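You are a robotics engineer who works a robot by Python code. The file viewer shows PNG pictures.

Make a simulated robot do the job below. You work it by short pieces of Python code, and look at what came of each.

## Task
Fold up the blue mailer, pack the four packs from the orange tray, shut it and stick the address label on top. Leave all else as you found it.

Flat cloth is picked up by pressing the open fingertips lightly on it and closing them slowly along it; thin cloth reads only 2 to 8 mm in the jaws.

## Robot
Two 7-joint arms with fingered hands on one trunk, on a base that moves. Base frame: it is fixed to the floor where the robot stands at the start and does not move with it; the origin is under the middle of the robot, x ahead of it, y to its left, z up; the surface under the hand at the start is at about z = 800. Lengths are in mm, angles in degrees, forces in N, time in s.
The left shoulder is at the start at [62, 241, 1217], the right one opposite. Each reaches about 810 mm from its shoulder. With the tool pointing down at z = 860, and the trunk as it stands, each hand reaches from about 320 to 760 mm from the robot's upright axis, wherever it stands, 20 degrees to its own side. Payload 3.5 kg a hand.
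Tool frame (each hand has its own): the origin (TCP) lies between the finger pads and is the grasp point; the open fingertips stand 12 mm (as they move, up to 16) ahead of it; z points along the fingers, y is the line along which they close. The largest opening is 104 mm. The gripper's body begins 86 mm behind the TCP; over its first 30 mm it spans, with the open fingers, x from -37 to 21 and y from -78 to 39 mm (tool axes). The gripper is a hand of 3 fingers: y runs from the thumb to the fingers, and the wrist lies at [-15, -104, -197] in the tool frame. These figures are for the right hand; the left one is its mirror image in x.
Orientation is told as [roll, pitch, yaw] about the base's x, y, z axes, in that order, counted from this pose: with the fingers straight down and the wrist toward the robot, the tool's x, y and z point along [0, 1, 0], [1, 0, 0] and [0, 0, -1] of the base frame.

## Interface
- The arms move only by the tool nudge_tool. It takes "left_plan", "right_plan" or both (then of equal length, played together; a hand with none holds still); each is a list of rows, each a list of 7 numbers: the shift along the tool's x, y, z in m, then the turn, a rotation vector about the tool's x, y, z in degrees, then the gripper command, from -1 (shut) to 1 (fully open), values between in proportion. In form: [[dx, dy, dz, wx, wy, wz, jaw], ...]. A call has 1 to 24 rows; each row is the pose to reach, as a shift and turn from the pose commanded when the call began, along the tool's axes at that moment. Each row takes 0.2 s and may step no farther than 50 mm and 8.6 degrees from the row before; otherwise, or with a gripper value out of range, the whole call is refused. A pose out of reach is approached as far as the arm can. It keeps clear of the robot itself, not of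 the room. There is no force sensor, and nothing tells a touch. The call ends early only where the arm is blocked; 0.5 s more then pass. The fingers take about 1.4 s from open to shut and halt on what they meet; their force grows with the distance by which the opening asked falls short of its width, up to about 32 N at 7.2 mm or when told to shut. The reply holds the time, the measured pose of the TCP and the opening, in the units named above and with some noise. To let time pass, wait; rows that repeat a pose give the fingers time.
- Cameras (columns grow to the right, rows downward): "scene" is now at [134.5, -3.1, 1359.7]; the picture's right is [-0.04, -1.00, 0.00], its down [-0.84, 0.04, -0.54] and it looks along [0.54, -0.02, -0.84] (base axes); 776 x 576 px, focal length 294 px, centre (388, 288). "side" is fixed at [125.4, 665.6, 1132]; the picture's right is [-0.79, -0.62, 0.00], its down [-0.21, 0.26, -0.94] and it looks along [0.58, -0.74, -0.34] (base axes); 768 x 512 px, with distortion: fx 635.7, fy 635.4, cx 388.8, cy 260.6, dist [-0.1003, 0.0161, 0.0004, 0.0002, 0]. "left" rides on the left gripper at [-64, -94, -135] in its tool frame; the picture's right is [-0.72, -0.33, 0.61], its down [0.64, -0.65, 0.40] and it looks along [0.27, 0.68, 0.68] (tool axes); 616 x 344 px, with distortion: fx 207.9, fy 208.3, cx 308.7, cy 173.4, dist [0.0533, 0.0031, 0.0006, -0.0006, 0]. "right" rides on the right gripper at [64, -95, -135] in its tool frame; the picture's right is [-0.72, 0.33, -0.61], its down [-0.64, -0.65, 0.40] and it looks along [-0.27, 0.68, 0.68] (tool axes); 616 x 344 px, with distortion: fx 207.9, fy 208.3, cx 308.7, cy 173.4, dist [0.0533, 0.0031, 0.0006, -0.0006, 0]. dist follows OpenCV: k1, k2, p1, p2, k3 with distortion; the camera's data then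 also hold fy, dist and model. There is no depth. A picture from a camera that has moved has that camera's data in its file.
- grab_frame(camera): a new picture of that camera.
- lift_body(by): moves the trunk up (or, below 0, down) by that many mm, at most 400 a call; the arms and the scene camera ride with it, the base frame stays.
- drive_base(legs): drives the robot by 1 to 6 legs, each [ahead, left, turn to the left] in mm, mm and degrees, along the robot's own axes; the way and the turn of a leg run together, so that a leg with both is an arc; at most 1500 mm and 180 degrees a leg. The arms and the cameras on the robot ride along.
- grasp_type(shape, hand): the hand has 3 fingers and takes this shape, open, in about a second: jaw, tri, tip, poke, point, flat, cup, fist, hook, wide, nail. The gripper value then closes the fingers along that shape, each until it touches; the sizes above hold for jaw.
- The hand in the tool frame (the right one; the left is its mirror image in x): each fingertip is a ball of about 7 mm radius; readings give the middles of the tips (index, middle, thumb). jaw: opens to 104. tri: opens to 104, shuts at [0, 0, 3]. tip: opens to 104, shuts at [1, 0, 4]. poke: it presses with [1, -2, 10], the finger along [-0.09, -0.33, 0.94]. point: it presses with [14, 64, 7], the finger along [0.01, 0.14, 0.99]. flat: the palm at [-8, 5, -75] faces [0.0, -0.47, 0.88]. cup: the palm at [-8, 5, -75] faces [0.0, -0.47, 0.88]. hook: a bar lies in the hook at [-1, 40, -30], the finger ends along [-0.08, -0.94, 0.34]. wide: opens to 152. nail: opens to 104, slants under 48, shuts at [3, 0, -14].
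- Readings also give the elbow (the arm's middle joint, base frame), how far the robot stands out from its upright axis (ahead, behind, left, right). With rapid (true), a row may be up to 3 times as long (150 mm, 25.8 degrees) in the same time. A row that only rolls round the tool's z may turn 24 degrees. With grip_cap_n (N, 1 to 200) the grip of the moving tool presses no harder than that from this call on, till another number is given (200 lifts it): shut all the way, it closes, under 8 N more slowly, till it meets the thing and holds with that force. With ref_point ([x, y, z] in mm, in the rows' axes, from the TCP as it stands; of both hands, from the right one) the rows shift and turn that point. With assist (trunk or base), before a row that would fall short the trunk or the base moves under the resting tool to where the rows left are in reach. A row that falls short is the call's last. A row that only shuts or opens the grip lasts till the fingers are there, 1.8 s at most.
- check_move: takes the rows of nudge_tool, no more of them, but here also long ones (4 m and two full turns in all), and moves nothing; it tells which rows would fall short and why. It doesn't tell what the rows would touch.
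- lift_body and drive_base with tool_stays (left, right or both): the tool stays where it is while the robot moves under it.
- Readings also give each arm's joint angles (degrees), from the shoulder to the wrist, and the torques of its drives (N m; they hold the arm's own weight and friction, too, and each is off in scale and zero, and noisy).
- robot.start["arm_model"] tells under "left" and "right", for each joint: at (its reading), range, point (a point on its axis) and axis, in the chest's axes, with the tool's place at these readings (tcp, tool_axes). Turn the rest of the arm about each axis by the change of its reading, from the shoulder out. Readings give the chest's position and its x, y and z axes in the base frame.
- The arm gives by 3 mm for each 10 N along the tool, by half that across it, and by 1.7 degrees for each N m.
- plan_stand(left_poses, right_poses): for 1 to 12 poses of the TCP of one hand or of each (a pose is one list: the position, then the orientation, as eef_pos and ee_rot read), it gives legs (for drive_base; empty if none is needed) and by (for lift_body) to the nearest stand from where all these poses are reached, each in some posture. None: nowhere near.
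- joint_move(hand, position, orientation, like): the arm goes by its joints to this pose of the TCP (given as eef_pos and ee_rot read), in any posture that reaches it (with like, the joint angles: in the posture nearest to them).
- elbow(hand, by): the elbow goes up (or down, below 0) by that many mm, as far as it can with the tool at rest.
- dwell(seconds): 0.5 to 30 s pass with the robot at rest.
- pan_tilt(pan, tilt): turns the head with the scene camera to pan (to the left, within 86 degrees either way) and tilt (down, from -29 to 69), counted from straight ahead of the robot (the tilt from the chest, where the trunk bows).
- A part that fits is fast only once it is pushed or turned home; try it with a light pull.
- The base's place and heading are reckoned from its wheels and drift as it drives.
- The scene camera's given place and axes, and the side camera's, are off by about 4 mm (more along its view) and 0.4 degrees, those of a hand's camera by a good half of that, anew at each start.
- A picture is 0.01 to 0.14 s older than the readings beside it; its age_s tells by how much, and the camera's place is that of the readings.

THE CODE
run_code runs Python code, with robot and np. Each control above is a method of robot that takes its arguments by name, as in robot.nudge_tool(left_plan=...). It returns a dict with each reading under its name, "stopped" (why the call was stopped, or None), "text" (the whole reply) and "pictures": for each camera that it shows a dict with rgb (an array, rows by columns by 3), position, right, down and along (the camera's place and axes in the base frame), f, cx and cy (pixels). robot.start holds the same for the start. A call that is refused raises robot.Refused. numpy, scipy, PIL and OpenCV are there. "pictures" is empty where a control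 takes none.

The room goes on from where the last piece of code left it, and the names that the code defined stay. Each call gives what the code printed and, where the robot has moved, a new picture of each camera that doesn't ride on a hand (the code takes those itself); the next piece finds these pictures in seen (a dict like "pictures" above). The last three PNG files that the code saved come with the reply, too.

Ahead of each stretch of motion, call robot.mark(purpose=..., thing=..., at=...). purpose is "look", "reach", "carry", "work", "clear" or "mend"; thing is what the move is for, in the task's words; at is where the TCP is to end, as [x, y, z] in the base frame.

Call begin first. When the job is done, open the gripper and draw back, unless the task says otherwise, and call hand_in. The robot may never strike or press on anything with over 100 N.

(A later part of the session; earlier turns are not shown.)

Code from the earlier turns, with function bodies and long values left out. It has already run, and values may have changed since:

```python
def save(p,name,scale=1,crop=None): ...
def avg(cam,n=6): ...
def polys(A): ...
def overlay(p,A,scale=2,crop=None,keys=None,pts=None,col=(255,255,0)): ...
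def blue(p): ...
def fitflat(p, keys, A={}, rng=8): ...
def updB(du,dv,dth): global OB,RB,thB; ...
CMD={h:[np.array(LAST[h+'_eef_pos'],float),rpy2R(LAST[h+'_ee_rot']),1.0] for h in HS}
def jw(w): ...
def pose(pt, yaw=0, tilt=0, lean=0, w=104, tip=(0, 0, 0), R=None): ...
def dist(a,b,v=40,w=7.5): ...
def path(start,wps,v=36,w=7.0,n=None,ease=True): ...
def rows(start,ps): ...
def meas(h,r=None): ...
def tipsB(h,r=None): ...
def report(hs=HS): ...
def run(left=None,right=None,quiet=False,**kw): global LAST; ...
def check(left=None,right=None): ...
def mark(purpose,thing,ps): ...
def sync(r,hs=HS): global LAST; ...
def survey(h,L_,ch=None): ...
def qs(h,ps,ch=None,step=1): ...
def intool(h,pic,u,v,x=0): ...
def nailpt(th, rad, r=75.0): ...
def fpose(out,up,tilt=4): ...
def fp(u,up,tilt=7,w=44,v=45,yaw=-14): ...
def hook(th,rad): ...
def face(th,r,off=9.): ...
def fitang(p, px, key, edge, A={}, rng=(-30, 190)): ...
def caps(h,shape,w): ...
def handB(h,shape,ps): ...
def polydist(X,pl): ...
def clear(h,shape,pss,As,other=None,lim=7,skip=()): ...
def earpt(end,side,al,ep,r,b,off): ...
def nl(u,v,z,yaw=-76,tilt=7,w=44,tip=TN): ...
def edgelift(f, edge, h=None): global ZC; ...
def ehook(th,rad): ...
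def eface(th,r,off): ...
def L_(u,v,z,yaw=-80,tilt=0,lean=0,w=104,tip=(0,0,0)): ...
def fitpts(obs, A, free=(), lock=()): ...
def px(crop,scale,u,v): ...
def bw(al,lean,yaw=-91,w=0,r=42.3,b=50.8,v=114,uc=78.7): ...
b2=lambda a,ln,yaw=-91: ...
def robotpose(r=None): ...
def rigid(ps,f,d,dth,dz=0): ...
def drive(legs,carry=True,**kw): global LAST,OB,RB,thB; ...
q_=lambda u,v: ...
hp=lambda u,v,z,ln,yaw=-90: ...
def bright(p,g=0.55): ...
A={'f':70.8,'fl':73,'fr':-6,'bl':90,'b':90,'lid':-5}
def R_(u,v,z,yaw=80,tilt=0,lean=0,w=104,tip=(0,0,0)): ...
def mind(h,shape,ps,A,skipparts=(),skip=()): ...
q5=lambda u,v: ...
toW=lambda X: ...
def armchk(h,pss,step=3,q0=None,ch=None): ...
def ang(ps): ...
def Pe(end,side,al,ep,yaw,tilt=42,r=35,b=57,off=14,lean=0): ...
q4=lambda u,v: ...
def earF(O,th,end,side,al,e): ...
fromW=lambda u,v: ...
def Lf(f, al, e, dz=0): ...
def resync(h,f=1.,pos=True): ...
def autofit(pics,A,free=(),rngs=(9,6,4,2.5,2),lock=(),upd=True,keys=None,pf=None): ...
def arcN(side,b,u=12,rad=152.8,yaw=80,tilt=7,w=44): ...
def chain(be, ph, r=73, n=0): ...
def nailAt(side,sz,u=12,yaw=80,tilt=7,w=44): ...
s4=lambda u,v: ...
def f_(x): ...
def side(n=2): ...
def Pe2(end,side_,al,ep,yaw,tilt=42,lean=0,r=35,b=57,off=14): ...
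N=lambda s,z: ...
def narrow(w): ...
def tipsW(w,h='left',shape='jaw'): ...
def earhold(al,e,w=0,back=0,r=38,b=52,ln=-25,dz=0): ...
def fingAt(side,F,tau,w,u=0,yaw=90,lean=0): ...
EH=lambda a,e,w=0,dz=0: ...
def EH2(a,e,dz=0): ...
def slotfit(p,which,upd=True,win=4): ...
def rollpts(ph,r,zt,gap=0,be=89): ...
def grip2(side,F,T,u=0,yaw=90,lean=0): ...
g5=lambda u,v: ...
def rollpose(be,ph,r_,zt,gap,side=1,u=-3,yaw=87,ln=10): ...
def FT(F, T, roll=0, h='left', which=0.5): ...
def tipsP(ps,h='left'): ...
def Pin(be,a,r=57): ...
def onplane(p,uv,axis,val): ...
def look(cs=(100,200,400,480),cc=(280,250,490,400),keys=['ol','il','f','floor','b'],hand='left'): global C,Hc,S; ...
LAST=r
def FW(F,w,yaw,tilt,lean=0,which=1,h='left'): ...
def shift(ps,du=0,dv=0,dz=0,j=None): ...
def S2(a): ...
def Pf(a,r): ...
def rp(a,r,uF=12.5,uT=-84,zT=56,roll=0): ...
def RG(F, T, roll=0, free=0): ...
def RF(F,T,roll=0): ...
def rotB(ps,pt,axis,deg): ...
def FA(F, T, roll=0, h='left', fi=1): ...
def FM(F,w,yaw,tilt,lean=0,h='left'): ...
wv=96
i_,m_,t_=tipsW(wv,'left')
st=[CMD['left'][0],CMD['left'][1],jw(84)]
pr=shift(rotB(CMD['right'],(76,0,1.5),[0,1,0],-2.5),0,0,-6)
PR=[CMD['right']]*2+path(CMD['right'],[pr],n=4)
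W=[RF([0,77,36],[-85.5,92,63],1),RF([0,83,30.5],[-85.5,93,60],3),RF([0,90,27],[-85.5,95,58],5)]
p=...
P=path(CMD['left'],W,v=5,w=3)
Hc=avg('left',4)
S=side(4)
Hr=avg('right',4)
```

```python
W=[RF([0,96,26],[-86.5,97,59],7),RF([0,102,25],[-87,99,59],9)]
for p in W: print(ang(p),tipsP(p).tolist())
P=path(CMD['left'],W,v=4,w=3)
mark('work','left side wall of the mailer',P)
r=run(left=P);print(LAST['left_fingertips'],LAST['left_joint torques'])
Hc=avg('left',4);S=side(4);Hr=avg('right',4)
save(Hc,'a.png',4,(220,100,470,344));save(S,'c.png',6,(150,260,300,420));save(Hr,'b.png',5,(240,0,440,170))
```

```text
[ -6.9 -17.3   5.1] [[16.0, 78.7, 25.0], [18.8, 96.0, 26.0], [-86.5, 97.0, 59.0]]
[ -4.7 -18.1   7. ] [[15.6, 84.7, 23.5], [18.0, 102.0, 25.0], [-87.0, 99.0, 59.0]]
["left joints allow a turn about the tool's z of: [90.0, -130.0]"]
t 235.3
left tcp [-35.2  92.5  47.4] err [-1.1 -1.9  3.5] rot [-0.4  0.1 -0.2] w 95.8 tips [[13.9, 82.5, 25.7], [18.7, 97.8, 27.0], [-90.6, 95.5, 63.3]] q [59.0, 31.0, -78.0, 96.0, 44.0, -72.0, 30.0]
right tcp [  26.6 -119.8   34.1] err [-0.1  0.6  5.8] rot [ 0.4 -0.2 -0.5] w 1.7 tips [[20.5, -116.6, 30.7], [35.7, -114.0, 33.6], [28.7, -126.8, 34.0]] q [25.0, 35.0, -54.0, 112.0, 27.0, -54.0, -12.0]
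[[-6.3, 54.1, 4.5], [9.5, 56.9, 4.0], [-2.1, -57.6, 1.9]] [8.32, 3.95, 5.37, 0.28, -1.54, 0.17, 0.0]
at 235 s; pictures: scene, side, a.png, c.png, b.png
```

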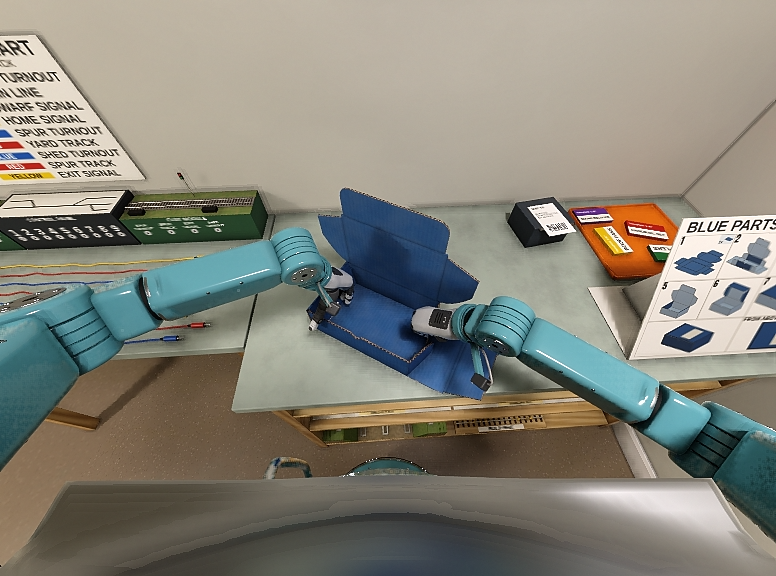

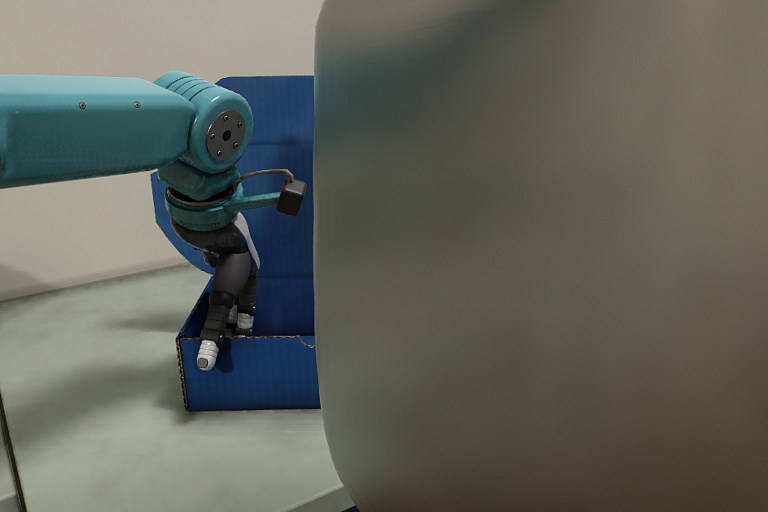

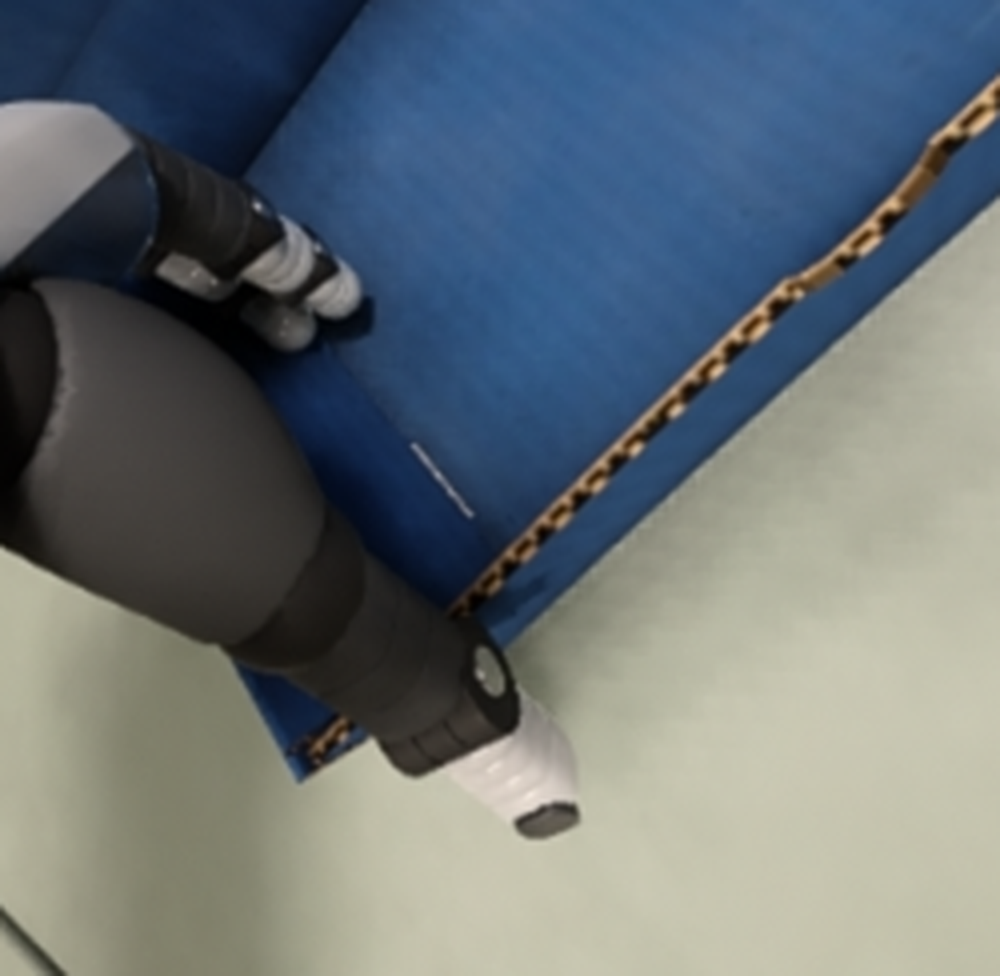

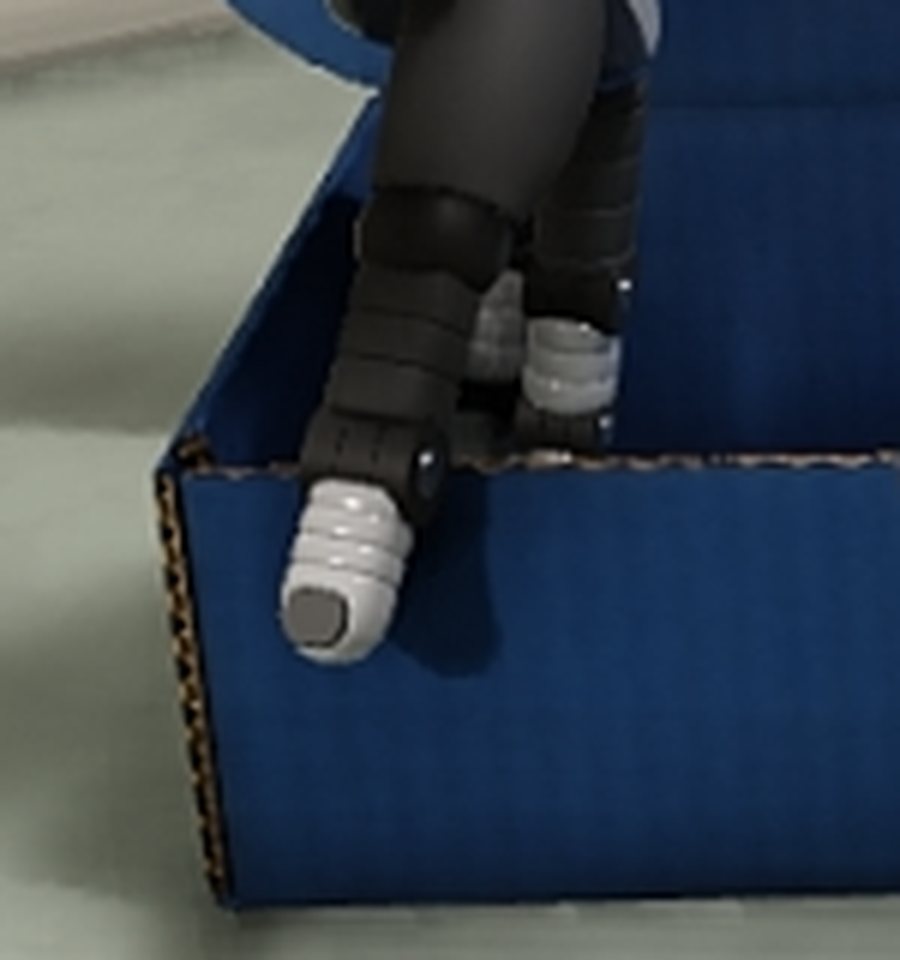

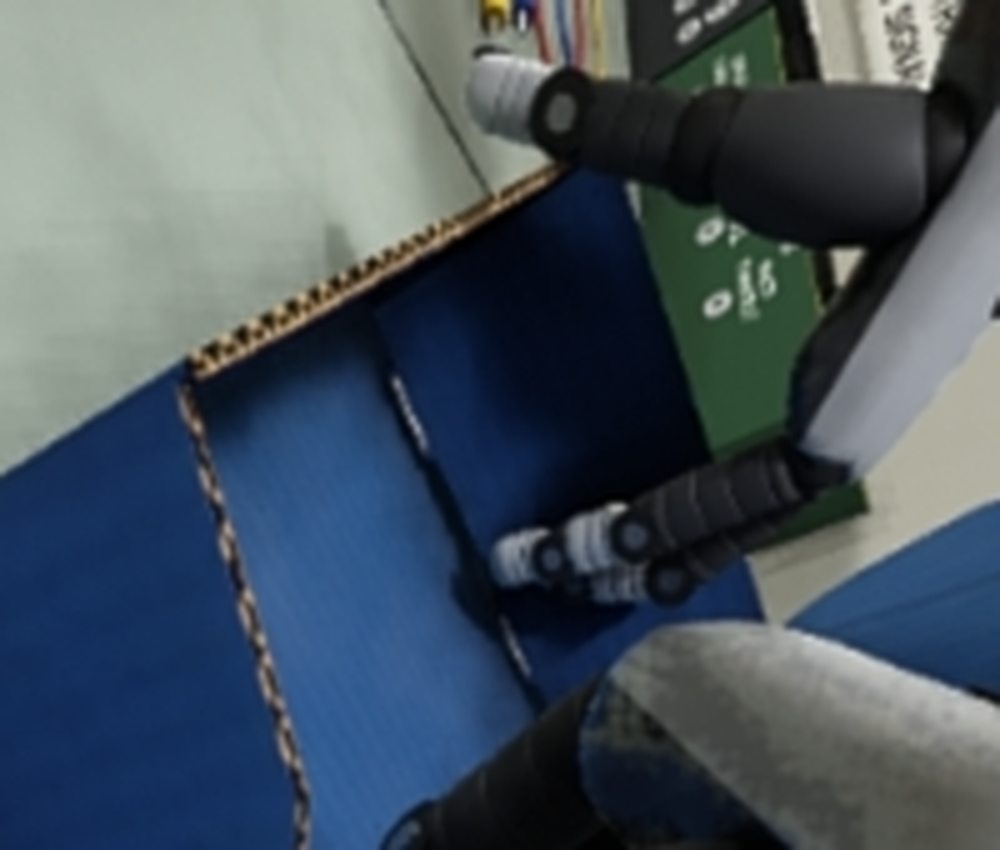

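```python
W=[RF([0,107,24],[-87.5,101,59],10),RF([0,112,23],[-88,103,59],11)]
for p in W: print(ang(p),tipsP(p).tolist())
clear('left','jaw',W,[dict(A,il=90+a,ol=90) for a in (84,90)],lim=3)
P=path(CMD['left'],W,v=4,w=3)
mark('work','left side wall of the mailer',P)
r=run(left=P);print(LAST['left_fingertips'],LAST['left_joint torques'])
Hc=avg('left',4);S=side(4);Hr=avg('right',4)
save(Hc,'a.png',4,(220,100,470,344));save(S,'c.png',6,(150,260,300,420));save(Hr,'b.png',5,(240,0,440,170))
```

```text
[ -3.1 -18.7   8. ] [[15.1, 89.7, 22.2], [17.0, 107.0, 24.0], [-87.5, 101.0, 59.0]]
[ -1.4 -19.4   8.9] [[14.4, 94.7, 21.0], [16.0, 112.0, 23.0], [-88.0, 103.0, 59.0]]
0 f:thumb -10, bl:middletip 3, il:middletip -7
1 f:thumb -10, bl:middletip -2, ol:middletip 0, il:middletip -7
["left joints allow a turn about the tool's z of: [90.0, -120.0]"]
t 236.4
left tcp [-35.1 100.   46.1] err [ 0.1 -1.4  3.4] rot [-0.4 -0.2 -0.6] w 95.2 tips [[15.9, 92.9, 23.0], [17.9, 107.1, 25.7], [-88.7, 101.3, 62.4]] q [59.0, 30.0, -79.0, 95.0, 43.0, -74.0, 31.0]
right tcp [  26.2 -119.8   34. ] err [-0.5  0.7  5.7] rot [ 0.4 -0.2 -0.5] w 1.2 tips [[20.2, -116.6, 30.6], [36.9, -113.6, 34.3], [28.3, -126.8, 33.9]] q [25.0, 35.0, -54.0, 112.0, 27.0, -54.0, -12.0]
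[[-5.8, 56.0, 4.1], [8.8, 56.5, 3.3], [-1.0, -55.9, 2.1]] [9.78, 4.1, 6.03, -0.4, -1.29, -0.76, 0.0]
at 236 s; pictures: scene, side, a.png, c.png, b.png
```

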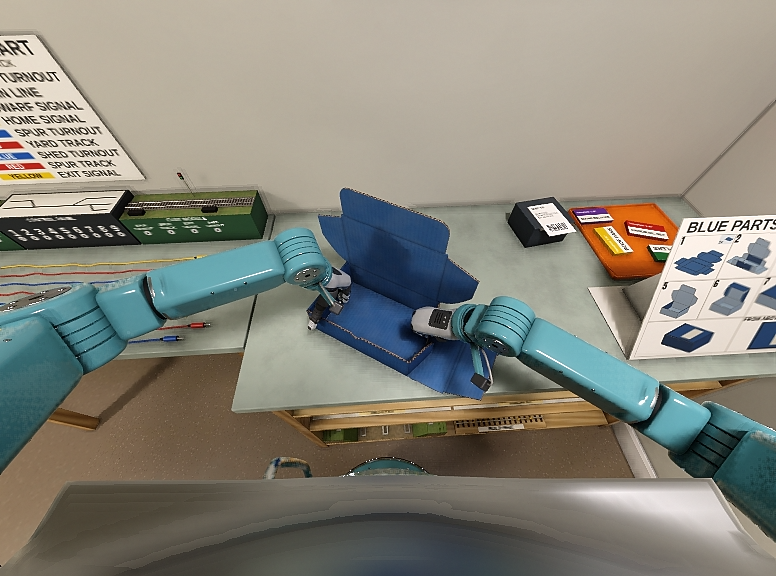

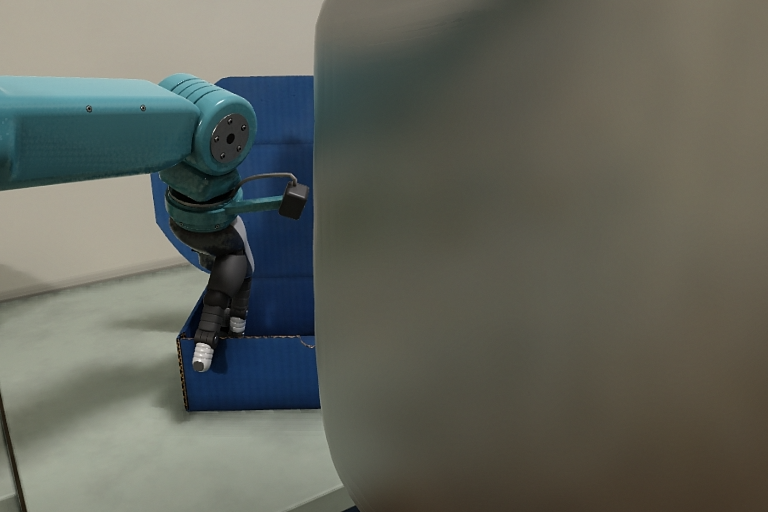

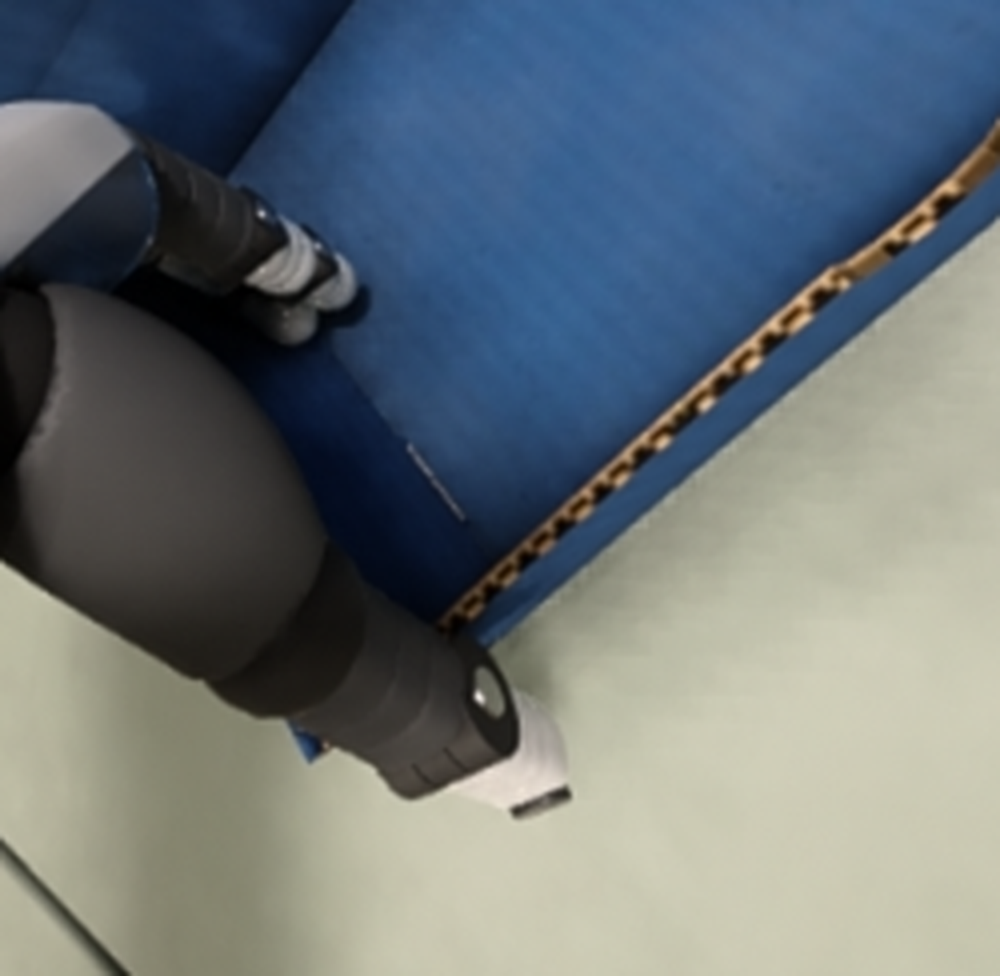

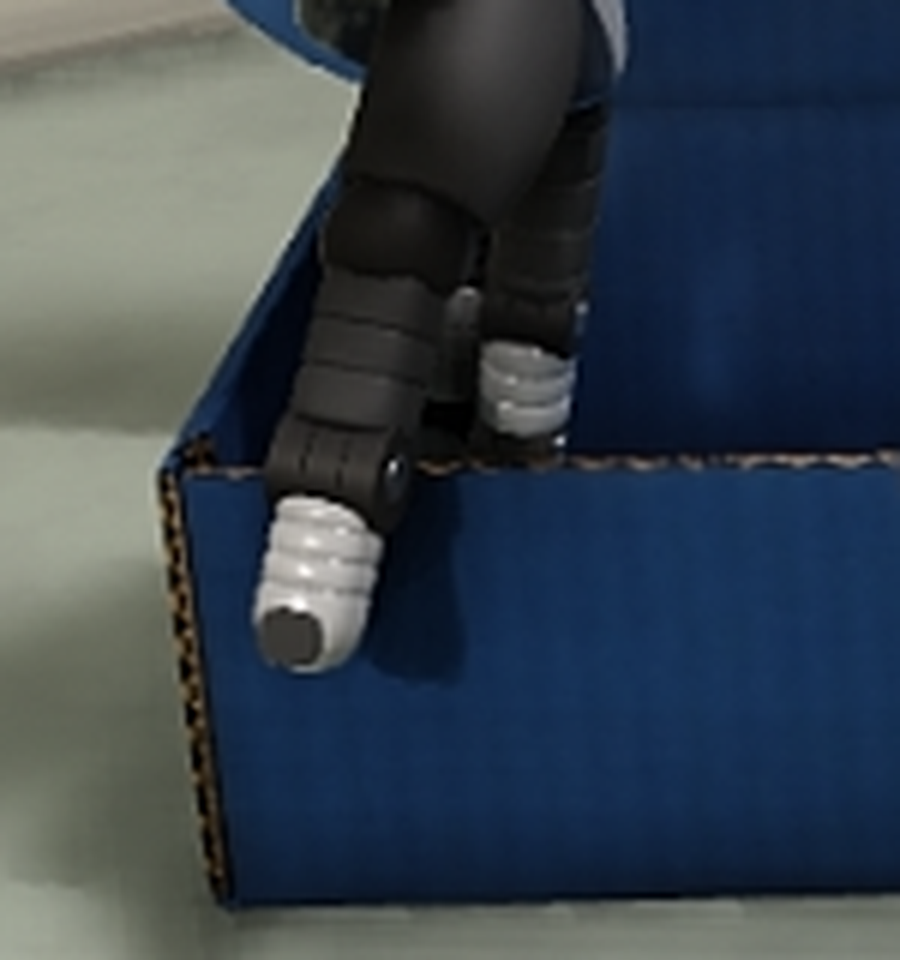

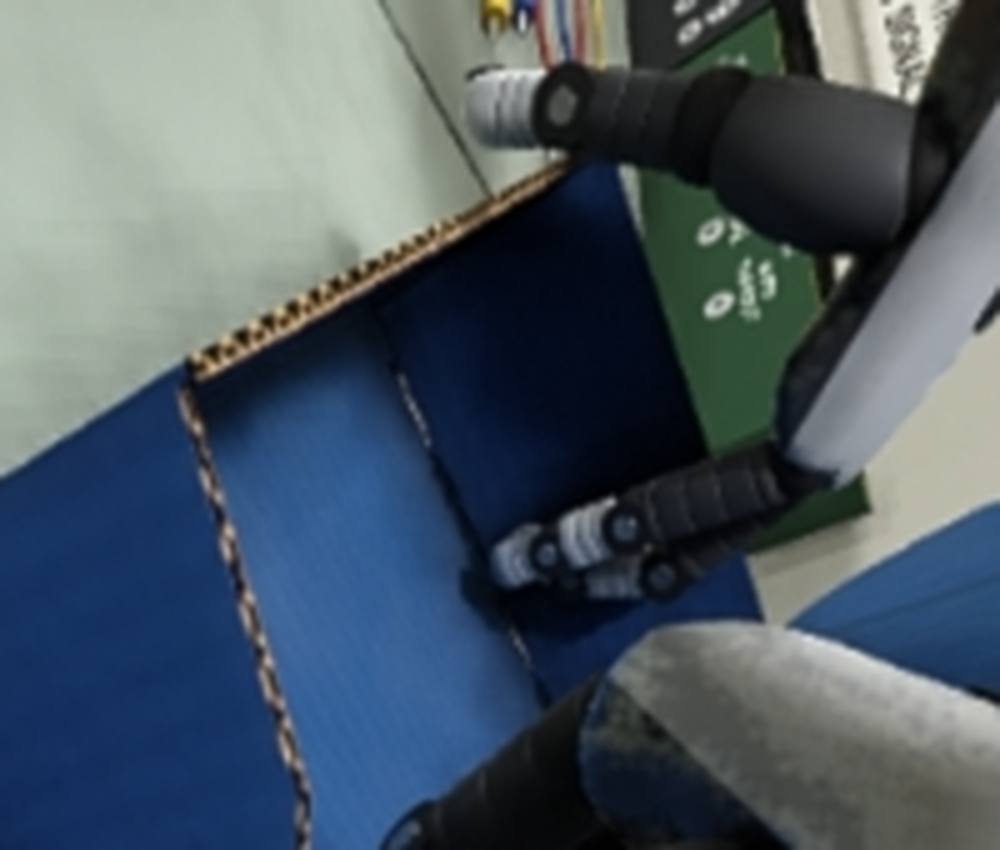

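```python
W=[RF([0,115.5,22],[-88,105,59],12),RF([0,116.5,17],[-89,106,57],13)]
P=path(CMD['left'],W,v=3,w=3)
mark('work','left side wall of the mailer',P)
r=run(left=P);print(LAST['left_fingertips'],LAST['left_joint torques']);print(r.keys())
Hc=avg('left',4);S=side(4);Hr=avg('right',6)
save(Hc,'a.png',4,(220,100,470,344));save(S,'c.png',6,(150,260,300,420));save(Hr,'b.png',8,(290,30,410,160))
```

```text
["left joints allow a turn about the tool's z of: [90.0, -120.0]"]
t 237.5
left tcp [-35.3 100.4  42.4] err [ 1.7 -4.7  3.9] rot [-0.7 -0.9 -0.8] w 94.8 tips [[15.0, 93.9, 17.7], [17.7, 107.2, 20.8], [-89.7, 101.4, 61.1]] q [60.0, 29.0, -79.0, 93.0, 43.0, -75.0, 31.0]
right tcp [  26.2 -119.9   34. ] err [-0.5  0.5  5.7] rot [ 0.4 -0.2 -0.5] w 1.2 tips [[20.2, -116.7, 30.6], [36.9, -113.7, 34.3], [28.3, -126.9, 33.9]] q [25.0, 35.0, -54.0, 112.0, 27.0, -54.0, -13.0]
[[-5.8, 56.0, 4.1], [8.0, 57.0, 2.8], [-0.9, -57.5, 1.8]] [8.81, 6.23, 4.84, -2.21, -2.02, -1.21, -0.02]
dict_keys(['stopped', 'text', 't', 'left_eef_pos', 'left_ee_rot', 'left_grip_width', 'left_shape', 'left_fingertips', 'left_joint angles', 'left_joint torques', 'left_elbow', 'right_eef_pos', 'right_ee_rot', 'right_grip_width', 'right_shape', 'right_fingertips', 'right_joint angles', 'right_joint torques', 'right_elbow', "left joints allow a turn about the tool's z of", 'trunk travel left (down, up)', 'robot x, y, heading', 'stands out', 'chest position', 'chest axes', 'head pan, tilt', 'pictures'])
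at 237 s; pictures: scene, side, a.png, c.png, b.png
```

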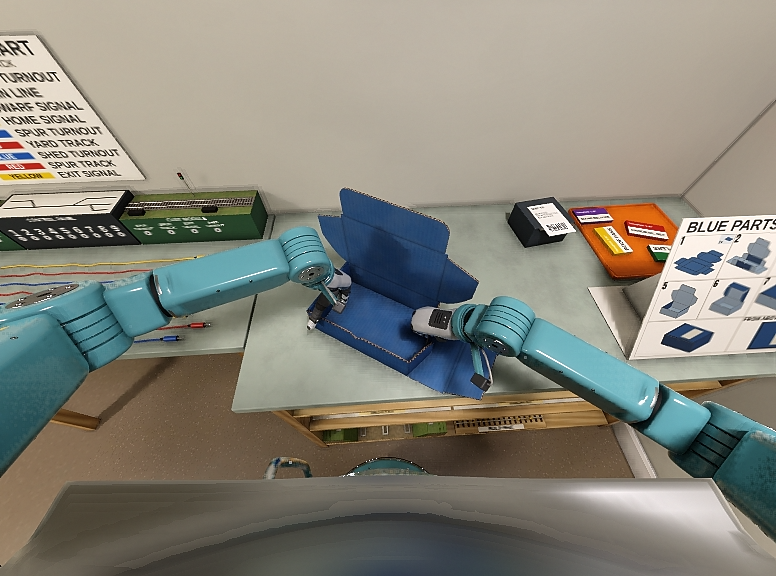

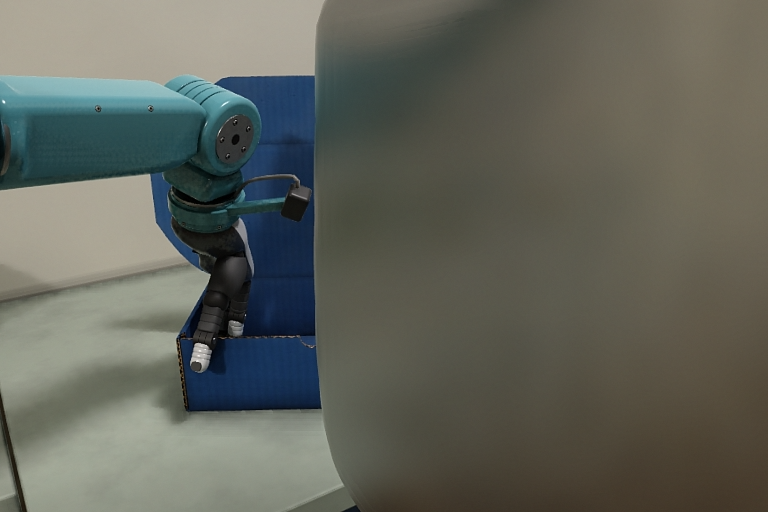

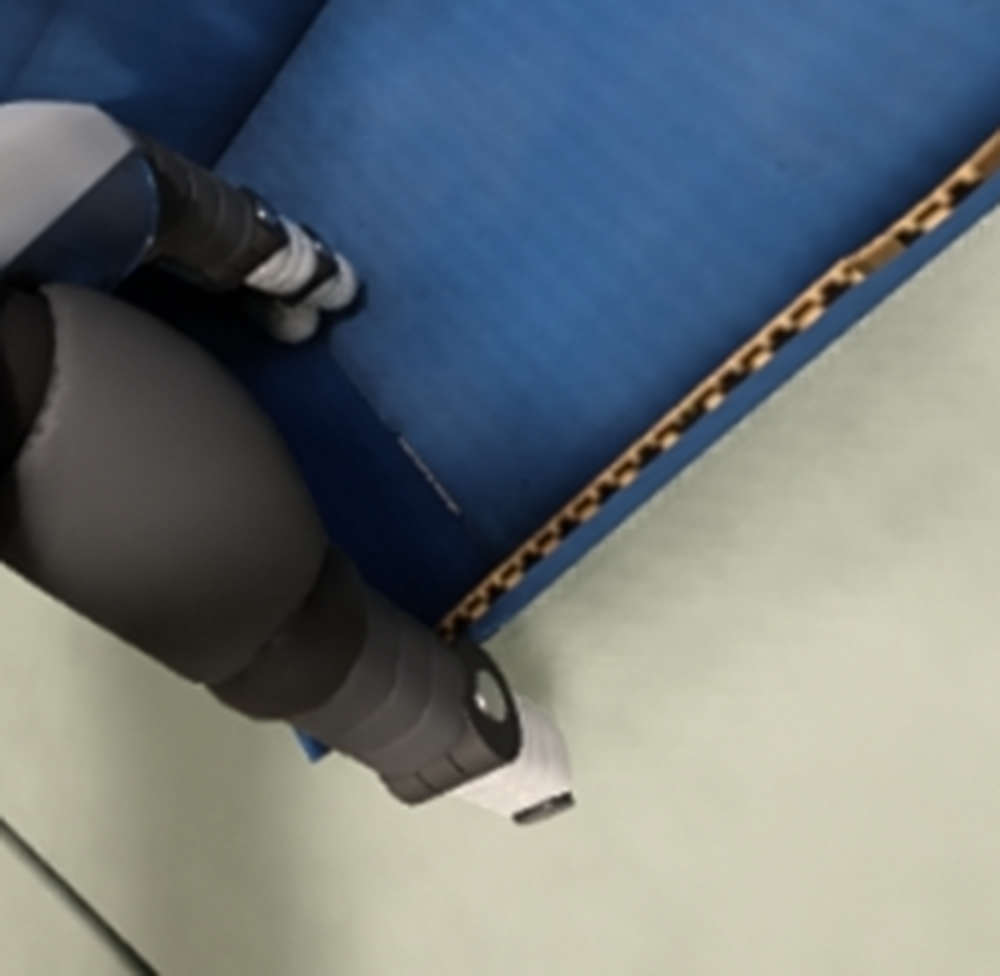

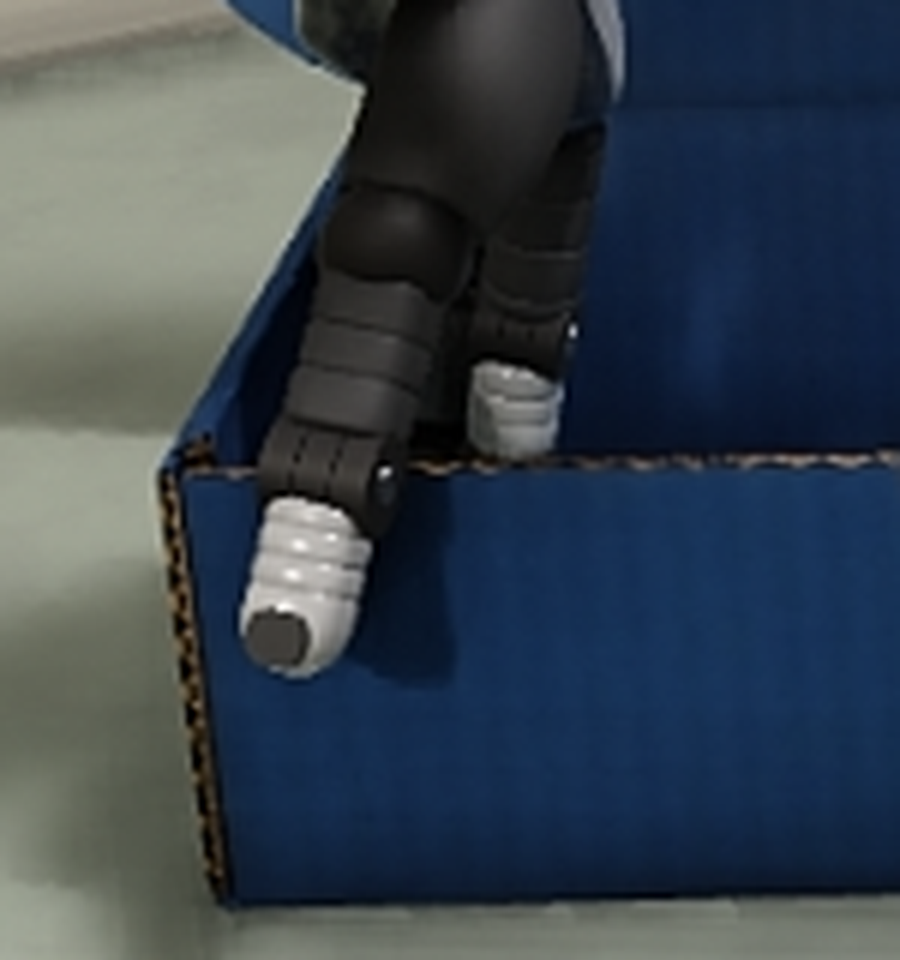

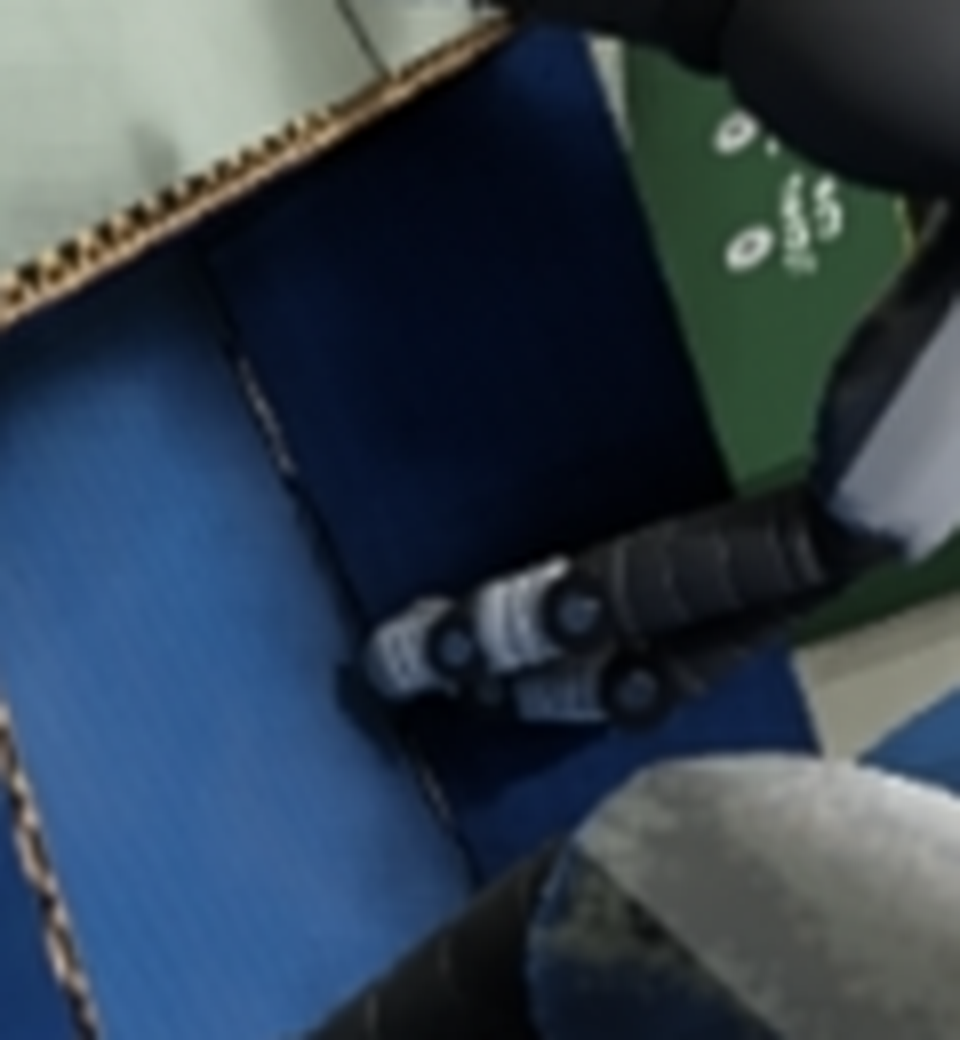

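```python
pts,nm=caps('left','jaw',96)
for i in range(0,len(pts),3): print(i,nm[i],pts[i].round(1))
S=side(8);save(S,'a.png',20,(170,322,205,352))
for nm_,uv,u in [('otop',(168,470),-76.5),('S2',(203,440),-72.5),('fcorner',(185,474),-76),('floor',(222,905),-76.5)]:
    print(nm_,onplane(S,px((150,260,300,420),6,*uv),0,u))
```

```text
0 indextip [-6.  54.2  3.1  7. ]
3 indextip [-6.6 54.9 -5.7  7.3]
6 index [ -7.   55.3 -11.6   8. ]
9 index [ -8.7  52.5 -27.2   8.6]
12 index [ -9.8  50.7 -37.6   9. ]
15 index [-10.5  37.7 -60.6   9.6]
18 palm [-11.  29. -76.  13.]
21 palm [ -6.7 -15.4 -99.4  18.4]
24 middletip [11.5 54.6  3.5  7. ]
27 middletip [11.8 59.  -5.6  7.3]
30 middle [ 12.   62.  -11.6   8. ]
33 middle [ 12.5  61.9 -28.8   8.6]
36 middle [ 12.8  61.9 -40.2   9. ]
39 middle [ 13.5  44.5 -63.5   9.6]
42 palm [ 14.  33. -79.  13.]
45 palm [  15.3  -13.8 -100.6   18.4]
48 thumbtip [ -0.  -55.2   2.1   7.3]
51 thumbtip [ -0.  -53.6 -10.4   8. ]
54 thumb [ -0.  -52.5 -18.8  10. ]
57 thumb [ -0.  -48.  -39.7  10.3]
60 thumbbase [ -0.  -45.  -53.6  11. ]
63 thumbbase [ -0.  -39.6 -70.6  14.6]
66 palm [ -0. -36. -85.  17.]
69 palm [   7.2  -47.4 -112.    26. ]
72 wrist [  15.  -68. -148.   38.]
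75 wrist [  15.   -89.6 -177.4   44. ]
78 cam [ -64.  -97. -138.   19.]
81 cam [ -34.6  -86.8 -150.    12.4]
otop [-76.5 119.   76.2]
S2 [-72.5 114.5  79. ]
fcorner [-76.  116.8  75.2]
floor [-76.5 119.8   1.8]
at 237 s; pictures: a.png
```

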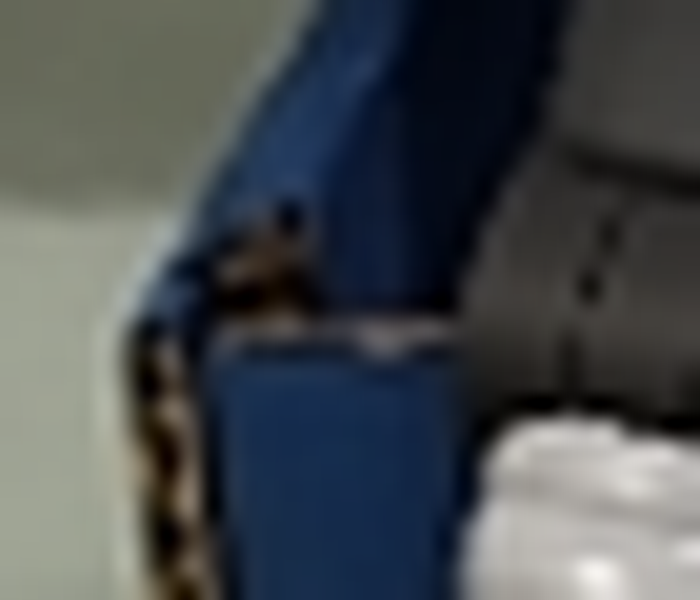

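```python
Fv=115.5
W=[RG([15,Fv,18],[-90,122,60],11,free=0),RG([15,Fv-.5,18.5],[-86,146,66],8,free=0),RG([16,Fv-.5,19],[-70,146,90],7,free=0),RG([18,Fv-.5,19],[-62,130,96],7,free=0),RG([19,Fv-.5,19],[-62,119.5,91],7,free=0)]
for p in W: print(ang(p),tipsP(p).tolist())
P=path(CMD['left'],W,v=18,w=6)
A.update(ol=90,il=180,f=90,fr=72);A['or']=15
off=[shift(p,1,-4.7,2) for p in P]
clear('left','jaw',off,A,lim=3,other=('right','jaw',CMD['right']));armchk('left',P,3);check(left=P)
```

```text
[-10.2 -22.7   8.5] [[10.7, 98.6, 16.1], [15.0, 115.5, 18.0], [-86.9, 122.0, 60.0]]
[-24.8 -25.5   5.1] [[6.9, 99.5, 17.6], [15.0, 115.0, 18.5], [-79.7, 146.0, 66.0]]
[-29.4 -39.8   2. ] [[7.0, 100.0, 19.1], [16.0, 115.0, 19.0], [-62.6, 146.0, 90.0]]
[-19.3 -44.    1.2] [[12.0, 98.6, 19.3], [18.0, 115.0, 19.0], [-59.7, 130.0, 96.0]]
[-11.  -40.5   1.8] [[15.3, 97.9, 19.1], [19.0, 115.0, 19.0], [-64.6, 119.5, 91.0]]
0 f:thumb -9, bl:middletip -2, ol:middletip 1, il:middletip -6
1 f:thumb -8, fl:thumbtip -4, bl:middletip -1, ol:thumb -3, il:thumb -7
2 f:thumbtip -4, fl:thumbtip -3, bl:middletip -1, ol:thumb -7, il:middletip -6
3 bl:middletip -1, ol:middletip 1, il:middletip -6
4 bl:middletip -1, ol:middletip 1, il:middletip -6
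5 bl:middletip -2, ol:middletip 0, il:middletip -6
6 bl:middletip -1, tuck:wrist 1, ol:middletip 2, il:middletip -5
7 bl:middletip -1, lid:wrist 2, tuck:wrist -11, ol:middletip 1, il:middletip -5
8 bl:middletip -1, lid:wrist -7, dl:wrist -4, tuck:wrist -21, ol:middletip 2, il:middletip -5
9 bl:middletip -1, lid:wrist 0, dl:wrist 2, tuck:wrist -13, ol:middletip 2, il:middletip -5
10 bl:middletip -1, tuck:wrist -8, ol:middletip 2, il:middletip -5
0 [ 60.  30. -80.  92.  45. -74.  28.] 0.0 0.0 elbowW [-211.  532. 1108.] wristW [ -58.  303. 1061.] board 595
3 [ 62.  31. -80.  87.  57. -70.   4.] 0.0 0.0 elbowW [-206.  536. 1120.] wristW [ -30.  325. 1067.] board 615
6 [ 68.  18. -82.  68.  65. -82.  -8.] 0.0 0.0 elbowW [-174.  474. 1134.] wristW [  22.  282. 1075.] board 571
9 [ 68.  15. -80.  62.  65. -85.   4.] 0.0 0.0 elbowW [-171.  458. 1133.] wristW [  34.  276. 1075.] board 565
10 [ 68.  16. -80.  64.  65. -84.   8.] 0.0 0.0 elbowW [-173.  464. 1131.] wristW [  30.  279. 1075.] board 568
left 11 ['every row is in reach']
at 237 s; pictures: scene, side
```

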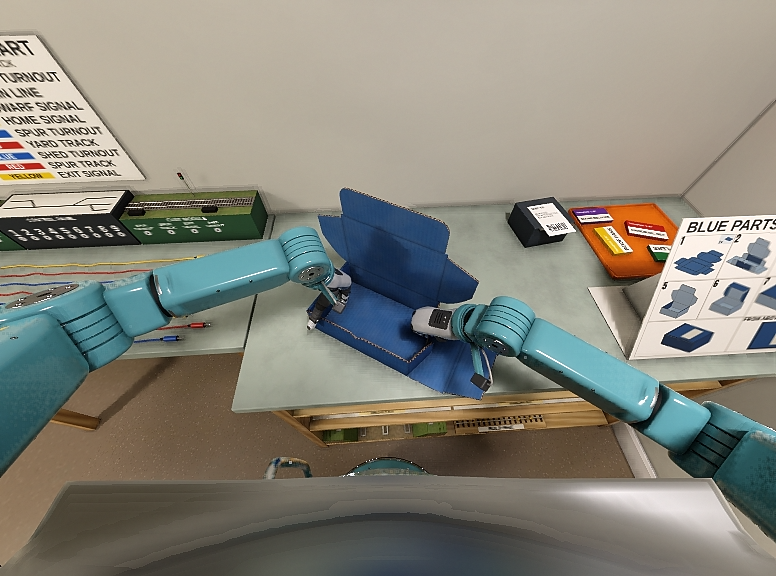

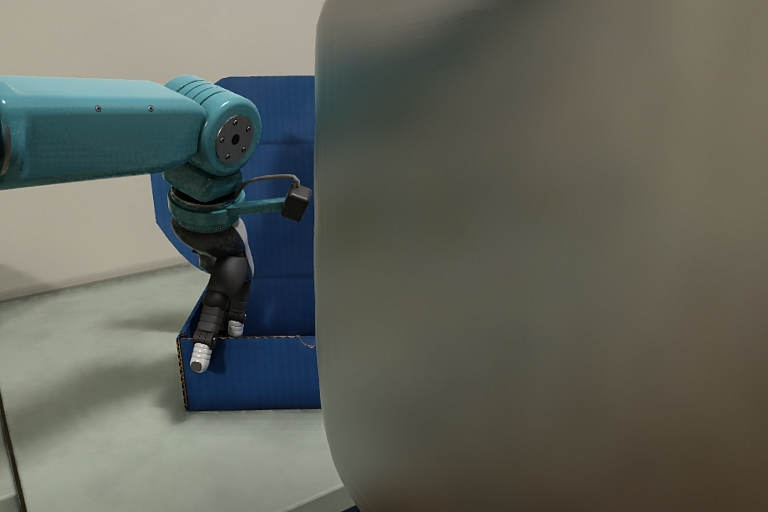

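```python
wv=104;JW=1.0;i_,m_,t_=tipsW(wv,'left');D=np.linalg.norm(m_-t_)
W=[RG([15,116,18],[-92,108,66],11,free=0),RG([15,116,18.5],[-84,114,84],9,free=0),RG([17,116,19],[-74,119.5,93],8,free=0),RG([22,116,16],[-70,119.5,88],8,free=0)]
for p in W: print(ang(p),tipsP(p).tolist())
st=[CMD['left'][0],CMD['left'][1],jw(100)]
P=path(st,W,v=12,w=4);print([round((p[2]+1)*52,1) for p in P])
for p in P: p[2]=1.0
off=[shift(p,1,-4.7,2) for p in P]
clear('left','jaw',off,A,lim=2,skip=('bl',));armchk('left',P,3)
```

```text
[ -1.9 -24.2   8.5] [[13.1, 98.7, 16.4], [15.0, 116.0, 18.0], [-92.6, 108.0, 66.0]]
[ -5.6 -33.6   5.2] [[12.3, 98.7, 17.9], [15.0, 116.0, 18.5], [-83.2, 114.0, 84.0]]
[ -9.4 -38.6   3.5] [[13.5, 98.8, 19.0], [17.0, 116.0, 19.0], [-74.9, 119.5, 93.0]]
[ -9.3 -37.4   3.7] [[18.5, 98.8, 15.9], [22.0, 116.0, 16.0], [-71.5, 119.5, 88.0]]
[102.9, 104.0, 104.0, 104.0, 104.0, 104.0, 104.0]
0 f:thumb -5, ol:middletip 0, il:middletip -6
1 f:thumbtip -1, ol:middletip 1, il:middletip -5
2 f:thumbtip 1, ol:middletip 1, il:middletip -5
3 ol:middletip 1, il:middletip -6
4 ol:middletip 1, il:middletip -6
5 ol:middletip 1, il:middletip -6
6 ol:middletip 1, il:middletip -6
0 [ 60.  29. -79.  91.  45. -76.  29.] 0.0 0.0 elbowW [-209.  529. 1108.] wristW [ -55.  300. 1064.] board 592
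3 [ 64.  24. -78.  80.  56. -81.  19.] 0.0 0.0 elbowW [-191.  503. 1118.] wristW [ -12.  293. 1075.] board 582
6 [ 66.  19. -78.  70.  60. -83.  11.] 0.0 0.0 elbowW [-180.  478. 1123.] wristW [  16.  284. 1074.] board 573
at 237 s; pictures: none, as the robot has not moved
```

```python
mark('work','top of the left side wall of the mailer',P)
r=run(left=P,grip_cap_n=200);print(LAST['left_fingertips'],LAST['left_joint torques'])
Hc=avg('left',4);S=side(4);Hr=avg('right',6)
save(Hc,'a.png',4,(220,100,470,344));save(S,'c.png',6,(150,260,300,420));save(Hr,'b.png',7,(290,0,430,160))
```

```text
["left joints allow a turn about the tool's z of: [40.0, -100.0]"]
t 239.3
left tcp [-23.6 109.   55.4] err [ 0.5 -2.7  1.6] rot [-0.7 -0.2 -0.7] w 95.8 tips [[14.8, 95.7, 19.9], [21.6, 112.2, 18.4], [-71.7, 117.9, 91.2]] q [66.0, 19.0, -79.0, 70.0, 62.0, -83.0, 11.0]
right tcp [  27.2 -119.2   33.1] err [0.5 1.3 4.8] rot [ 0.6 -0.2 -0.5] w 1.2 tips [[21.1, -115.9, 29.7], [37.8, -113.0, 33.5], [29.3, -126.1, 33.0]] q [25.0, 35.0, -54.0, 112.0, 27.0, -54.0, -12.0]
[[-6.3, 53.4, 3.8], [11.2, 57.3, 3.6], [0.1, -60.7, 1.0]] [11.46, 5.12, 5.28, -0.44, -2.23, -0.39, 0.07]
at 241 s; pictures: scene, side, a.png, c.png, b.png
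```

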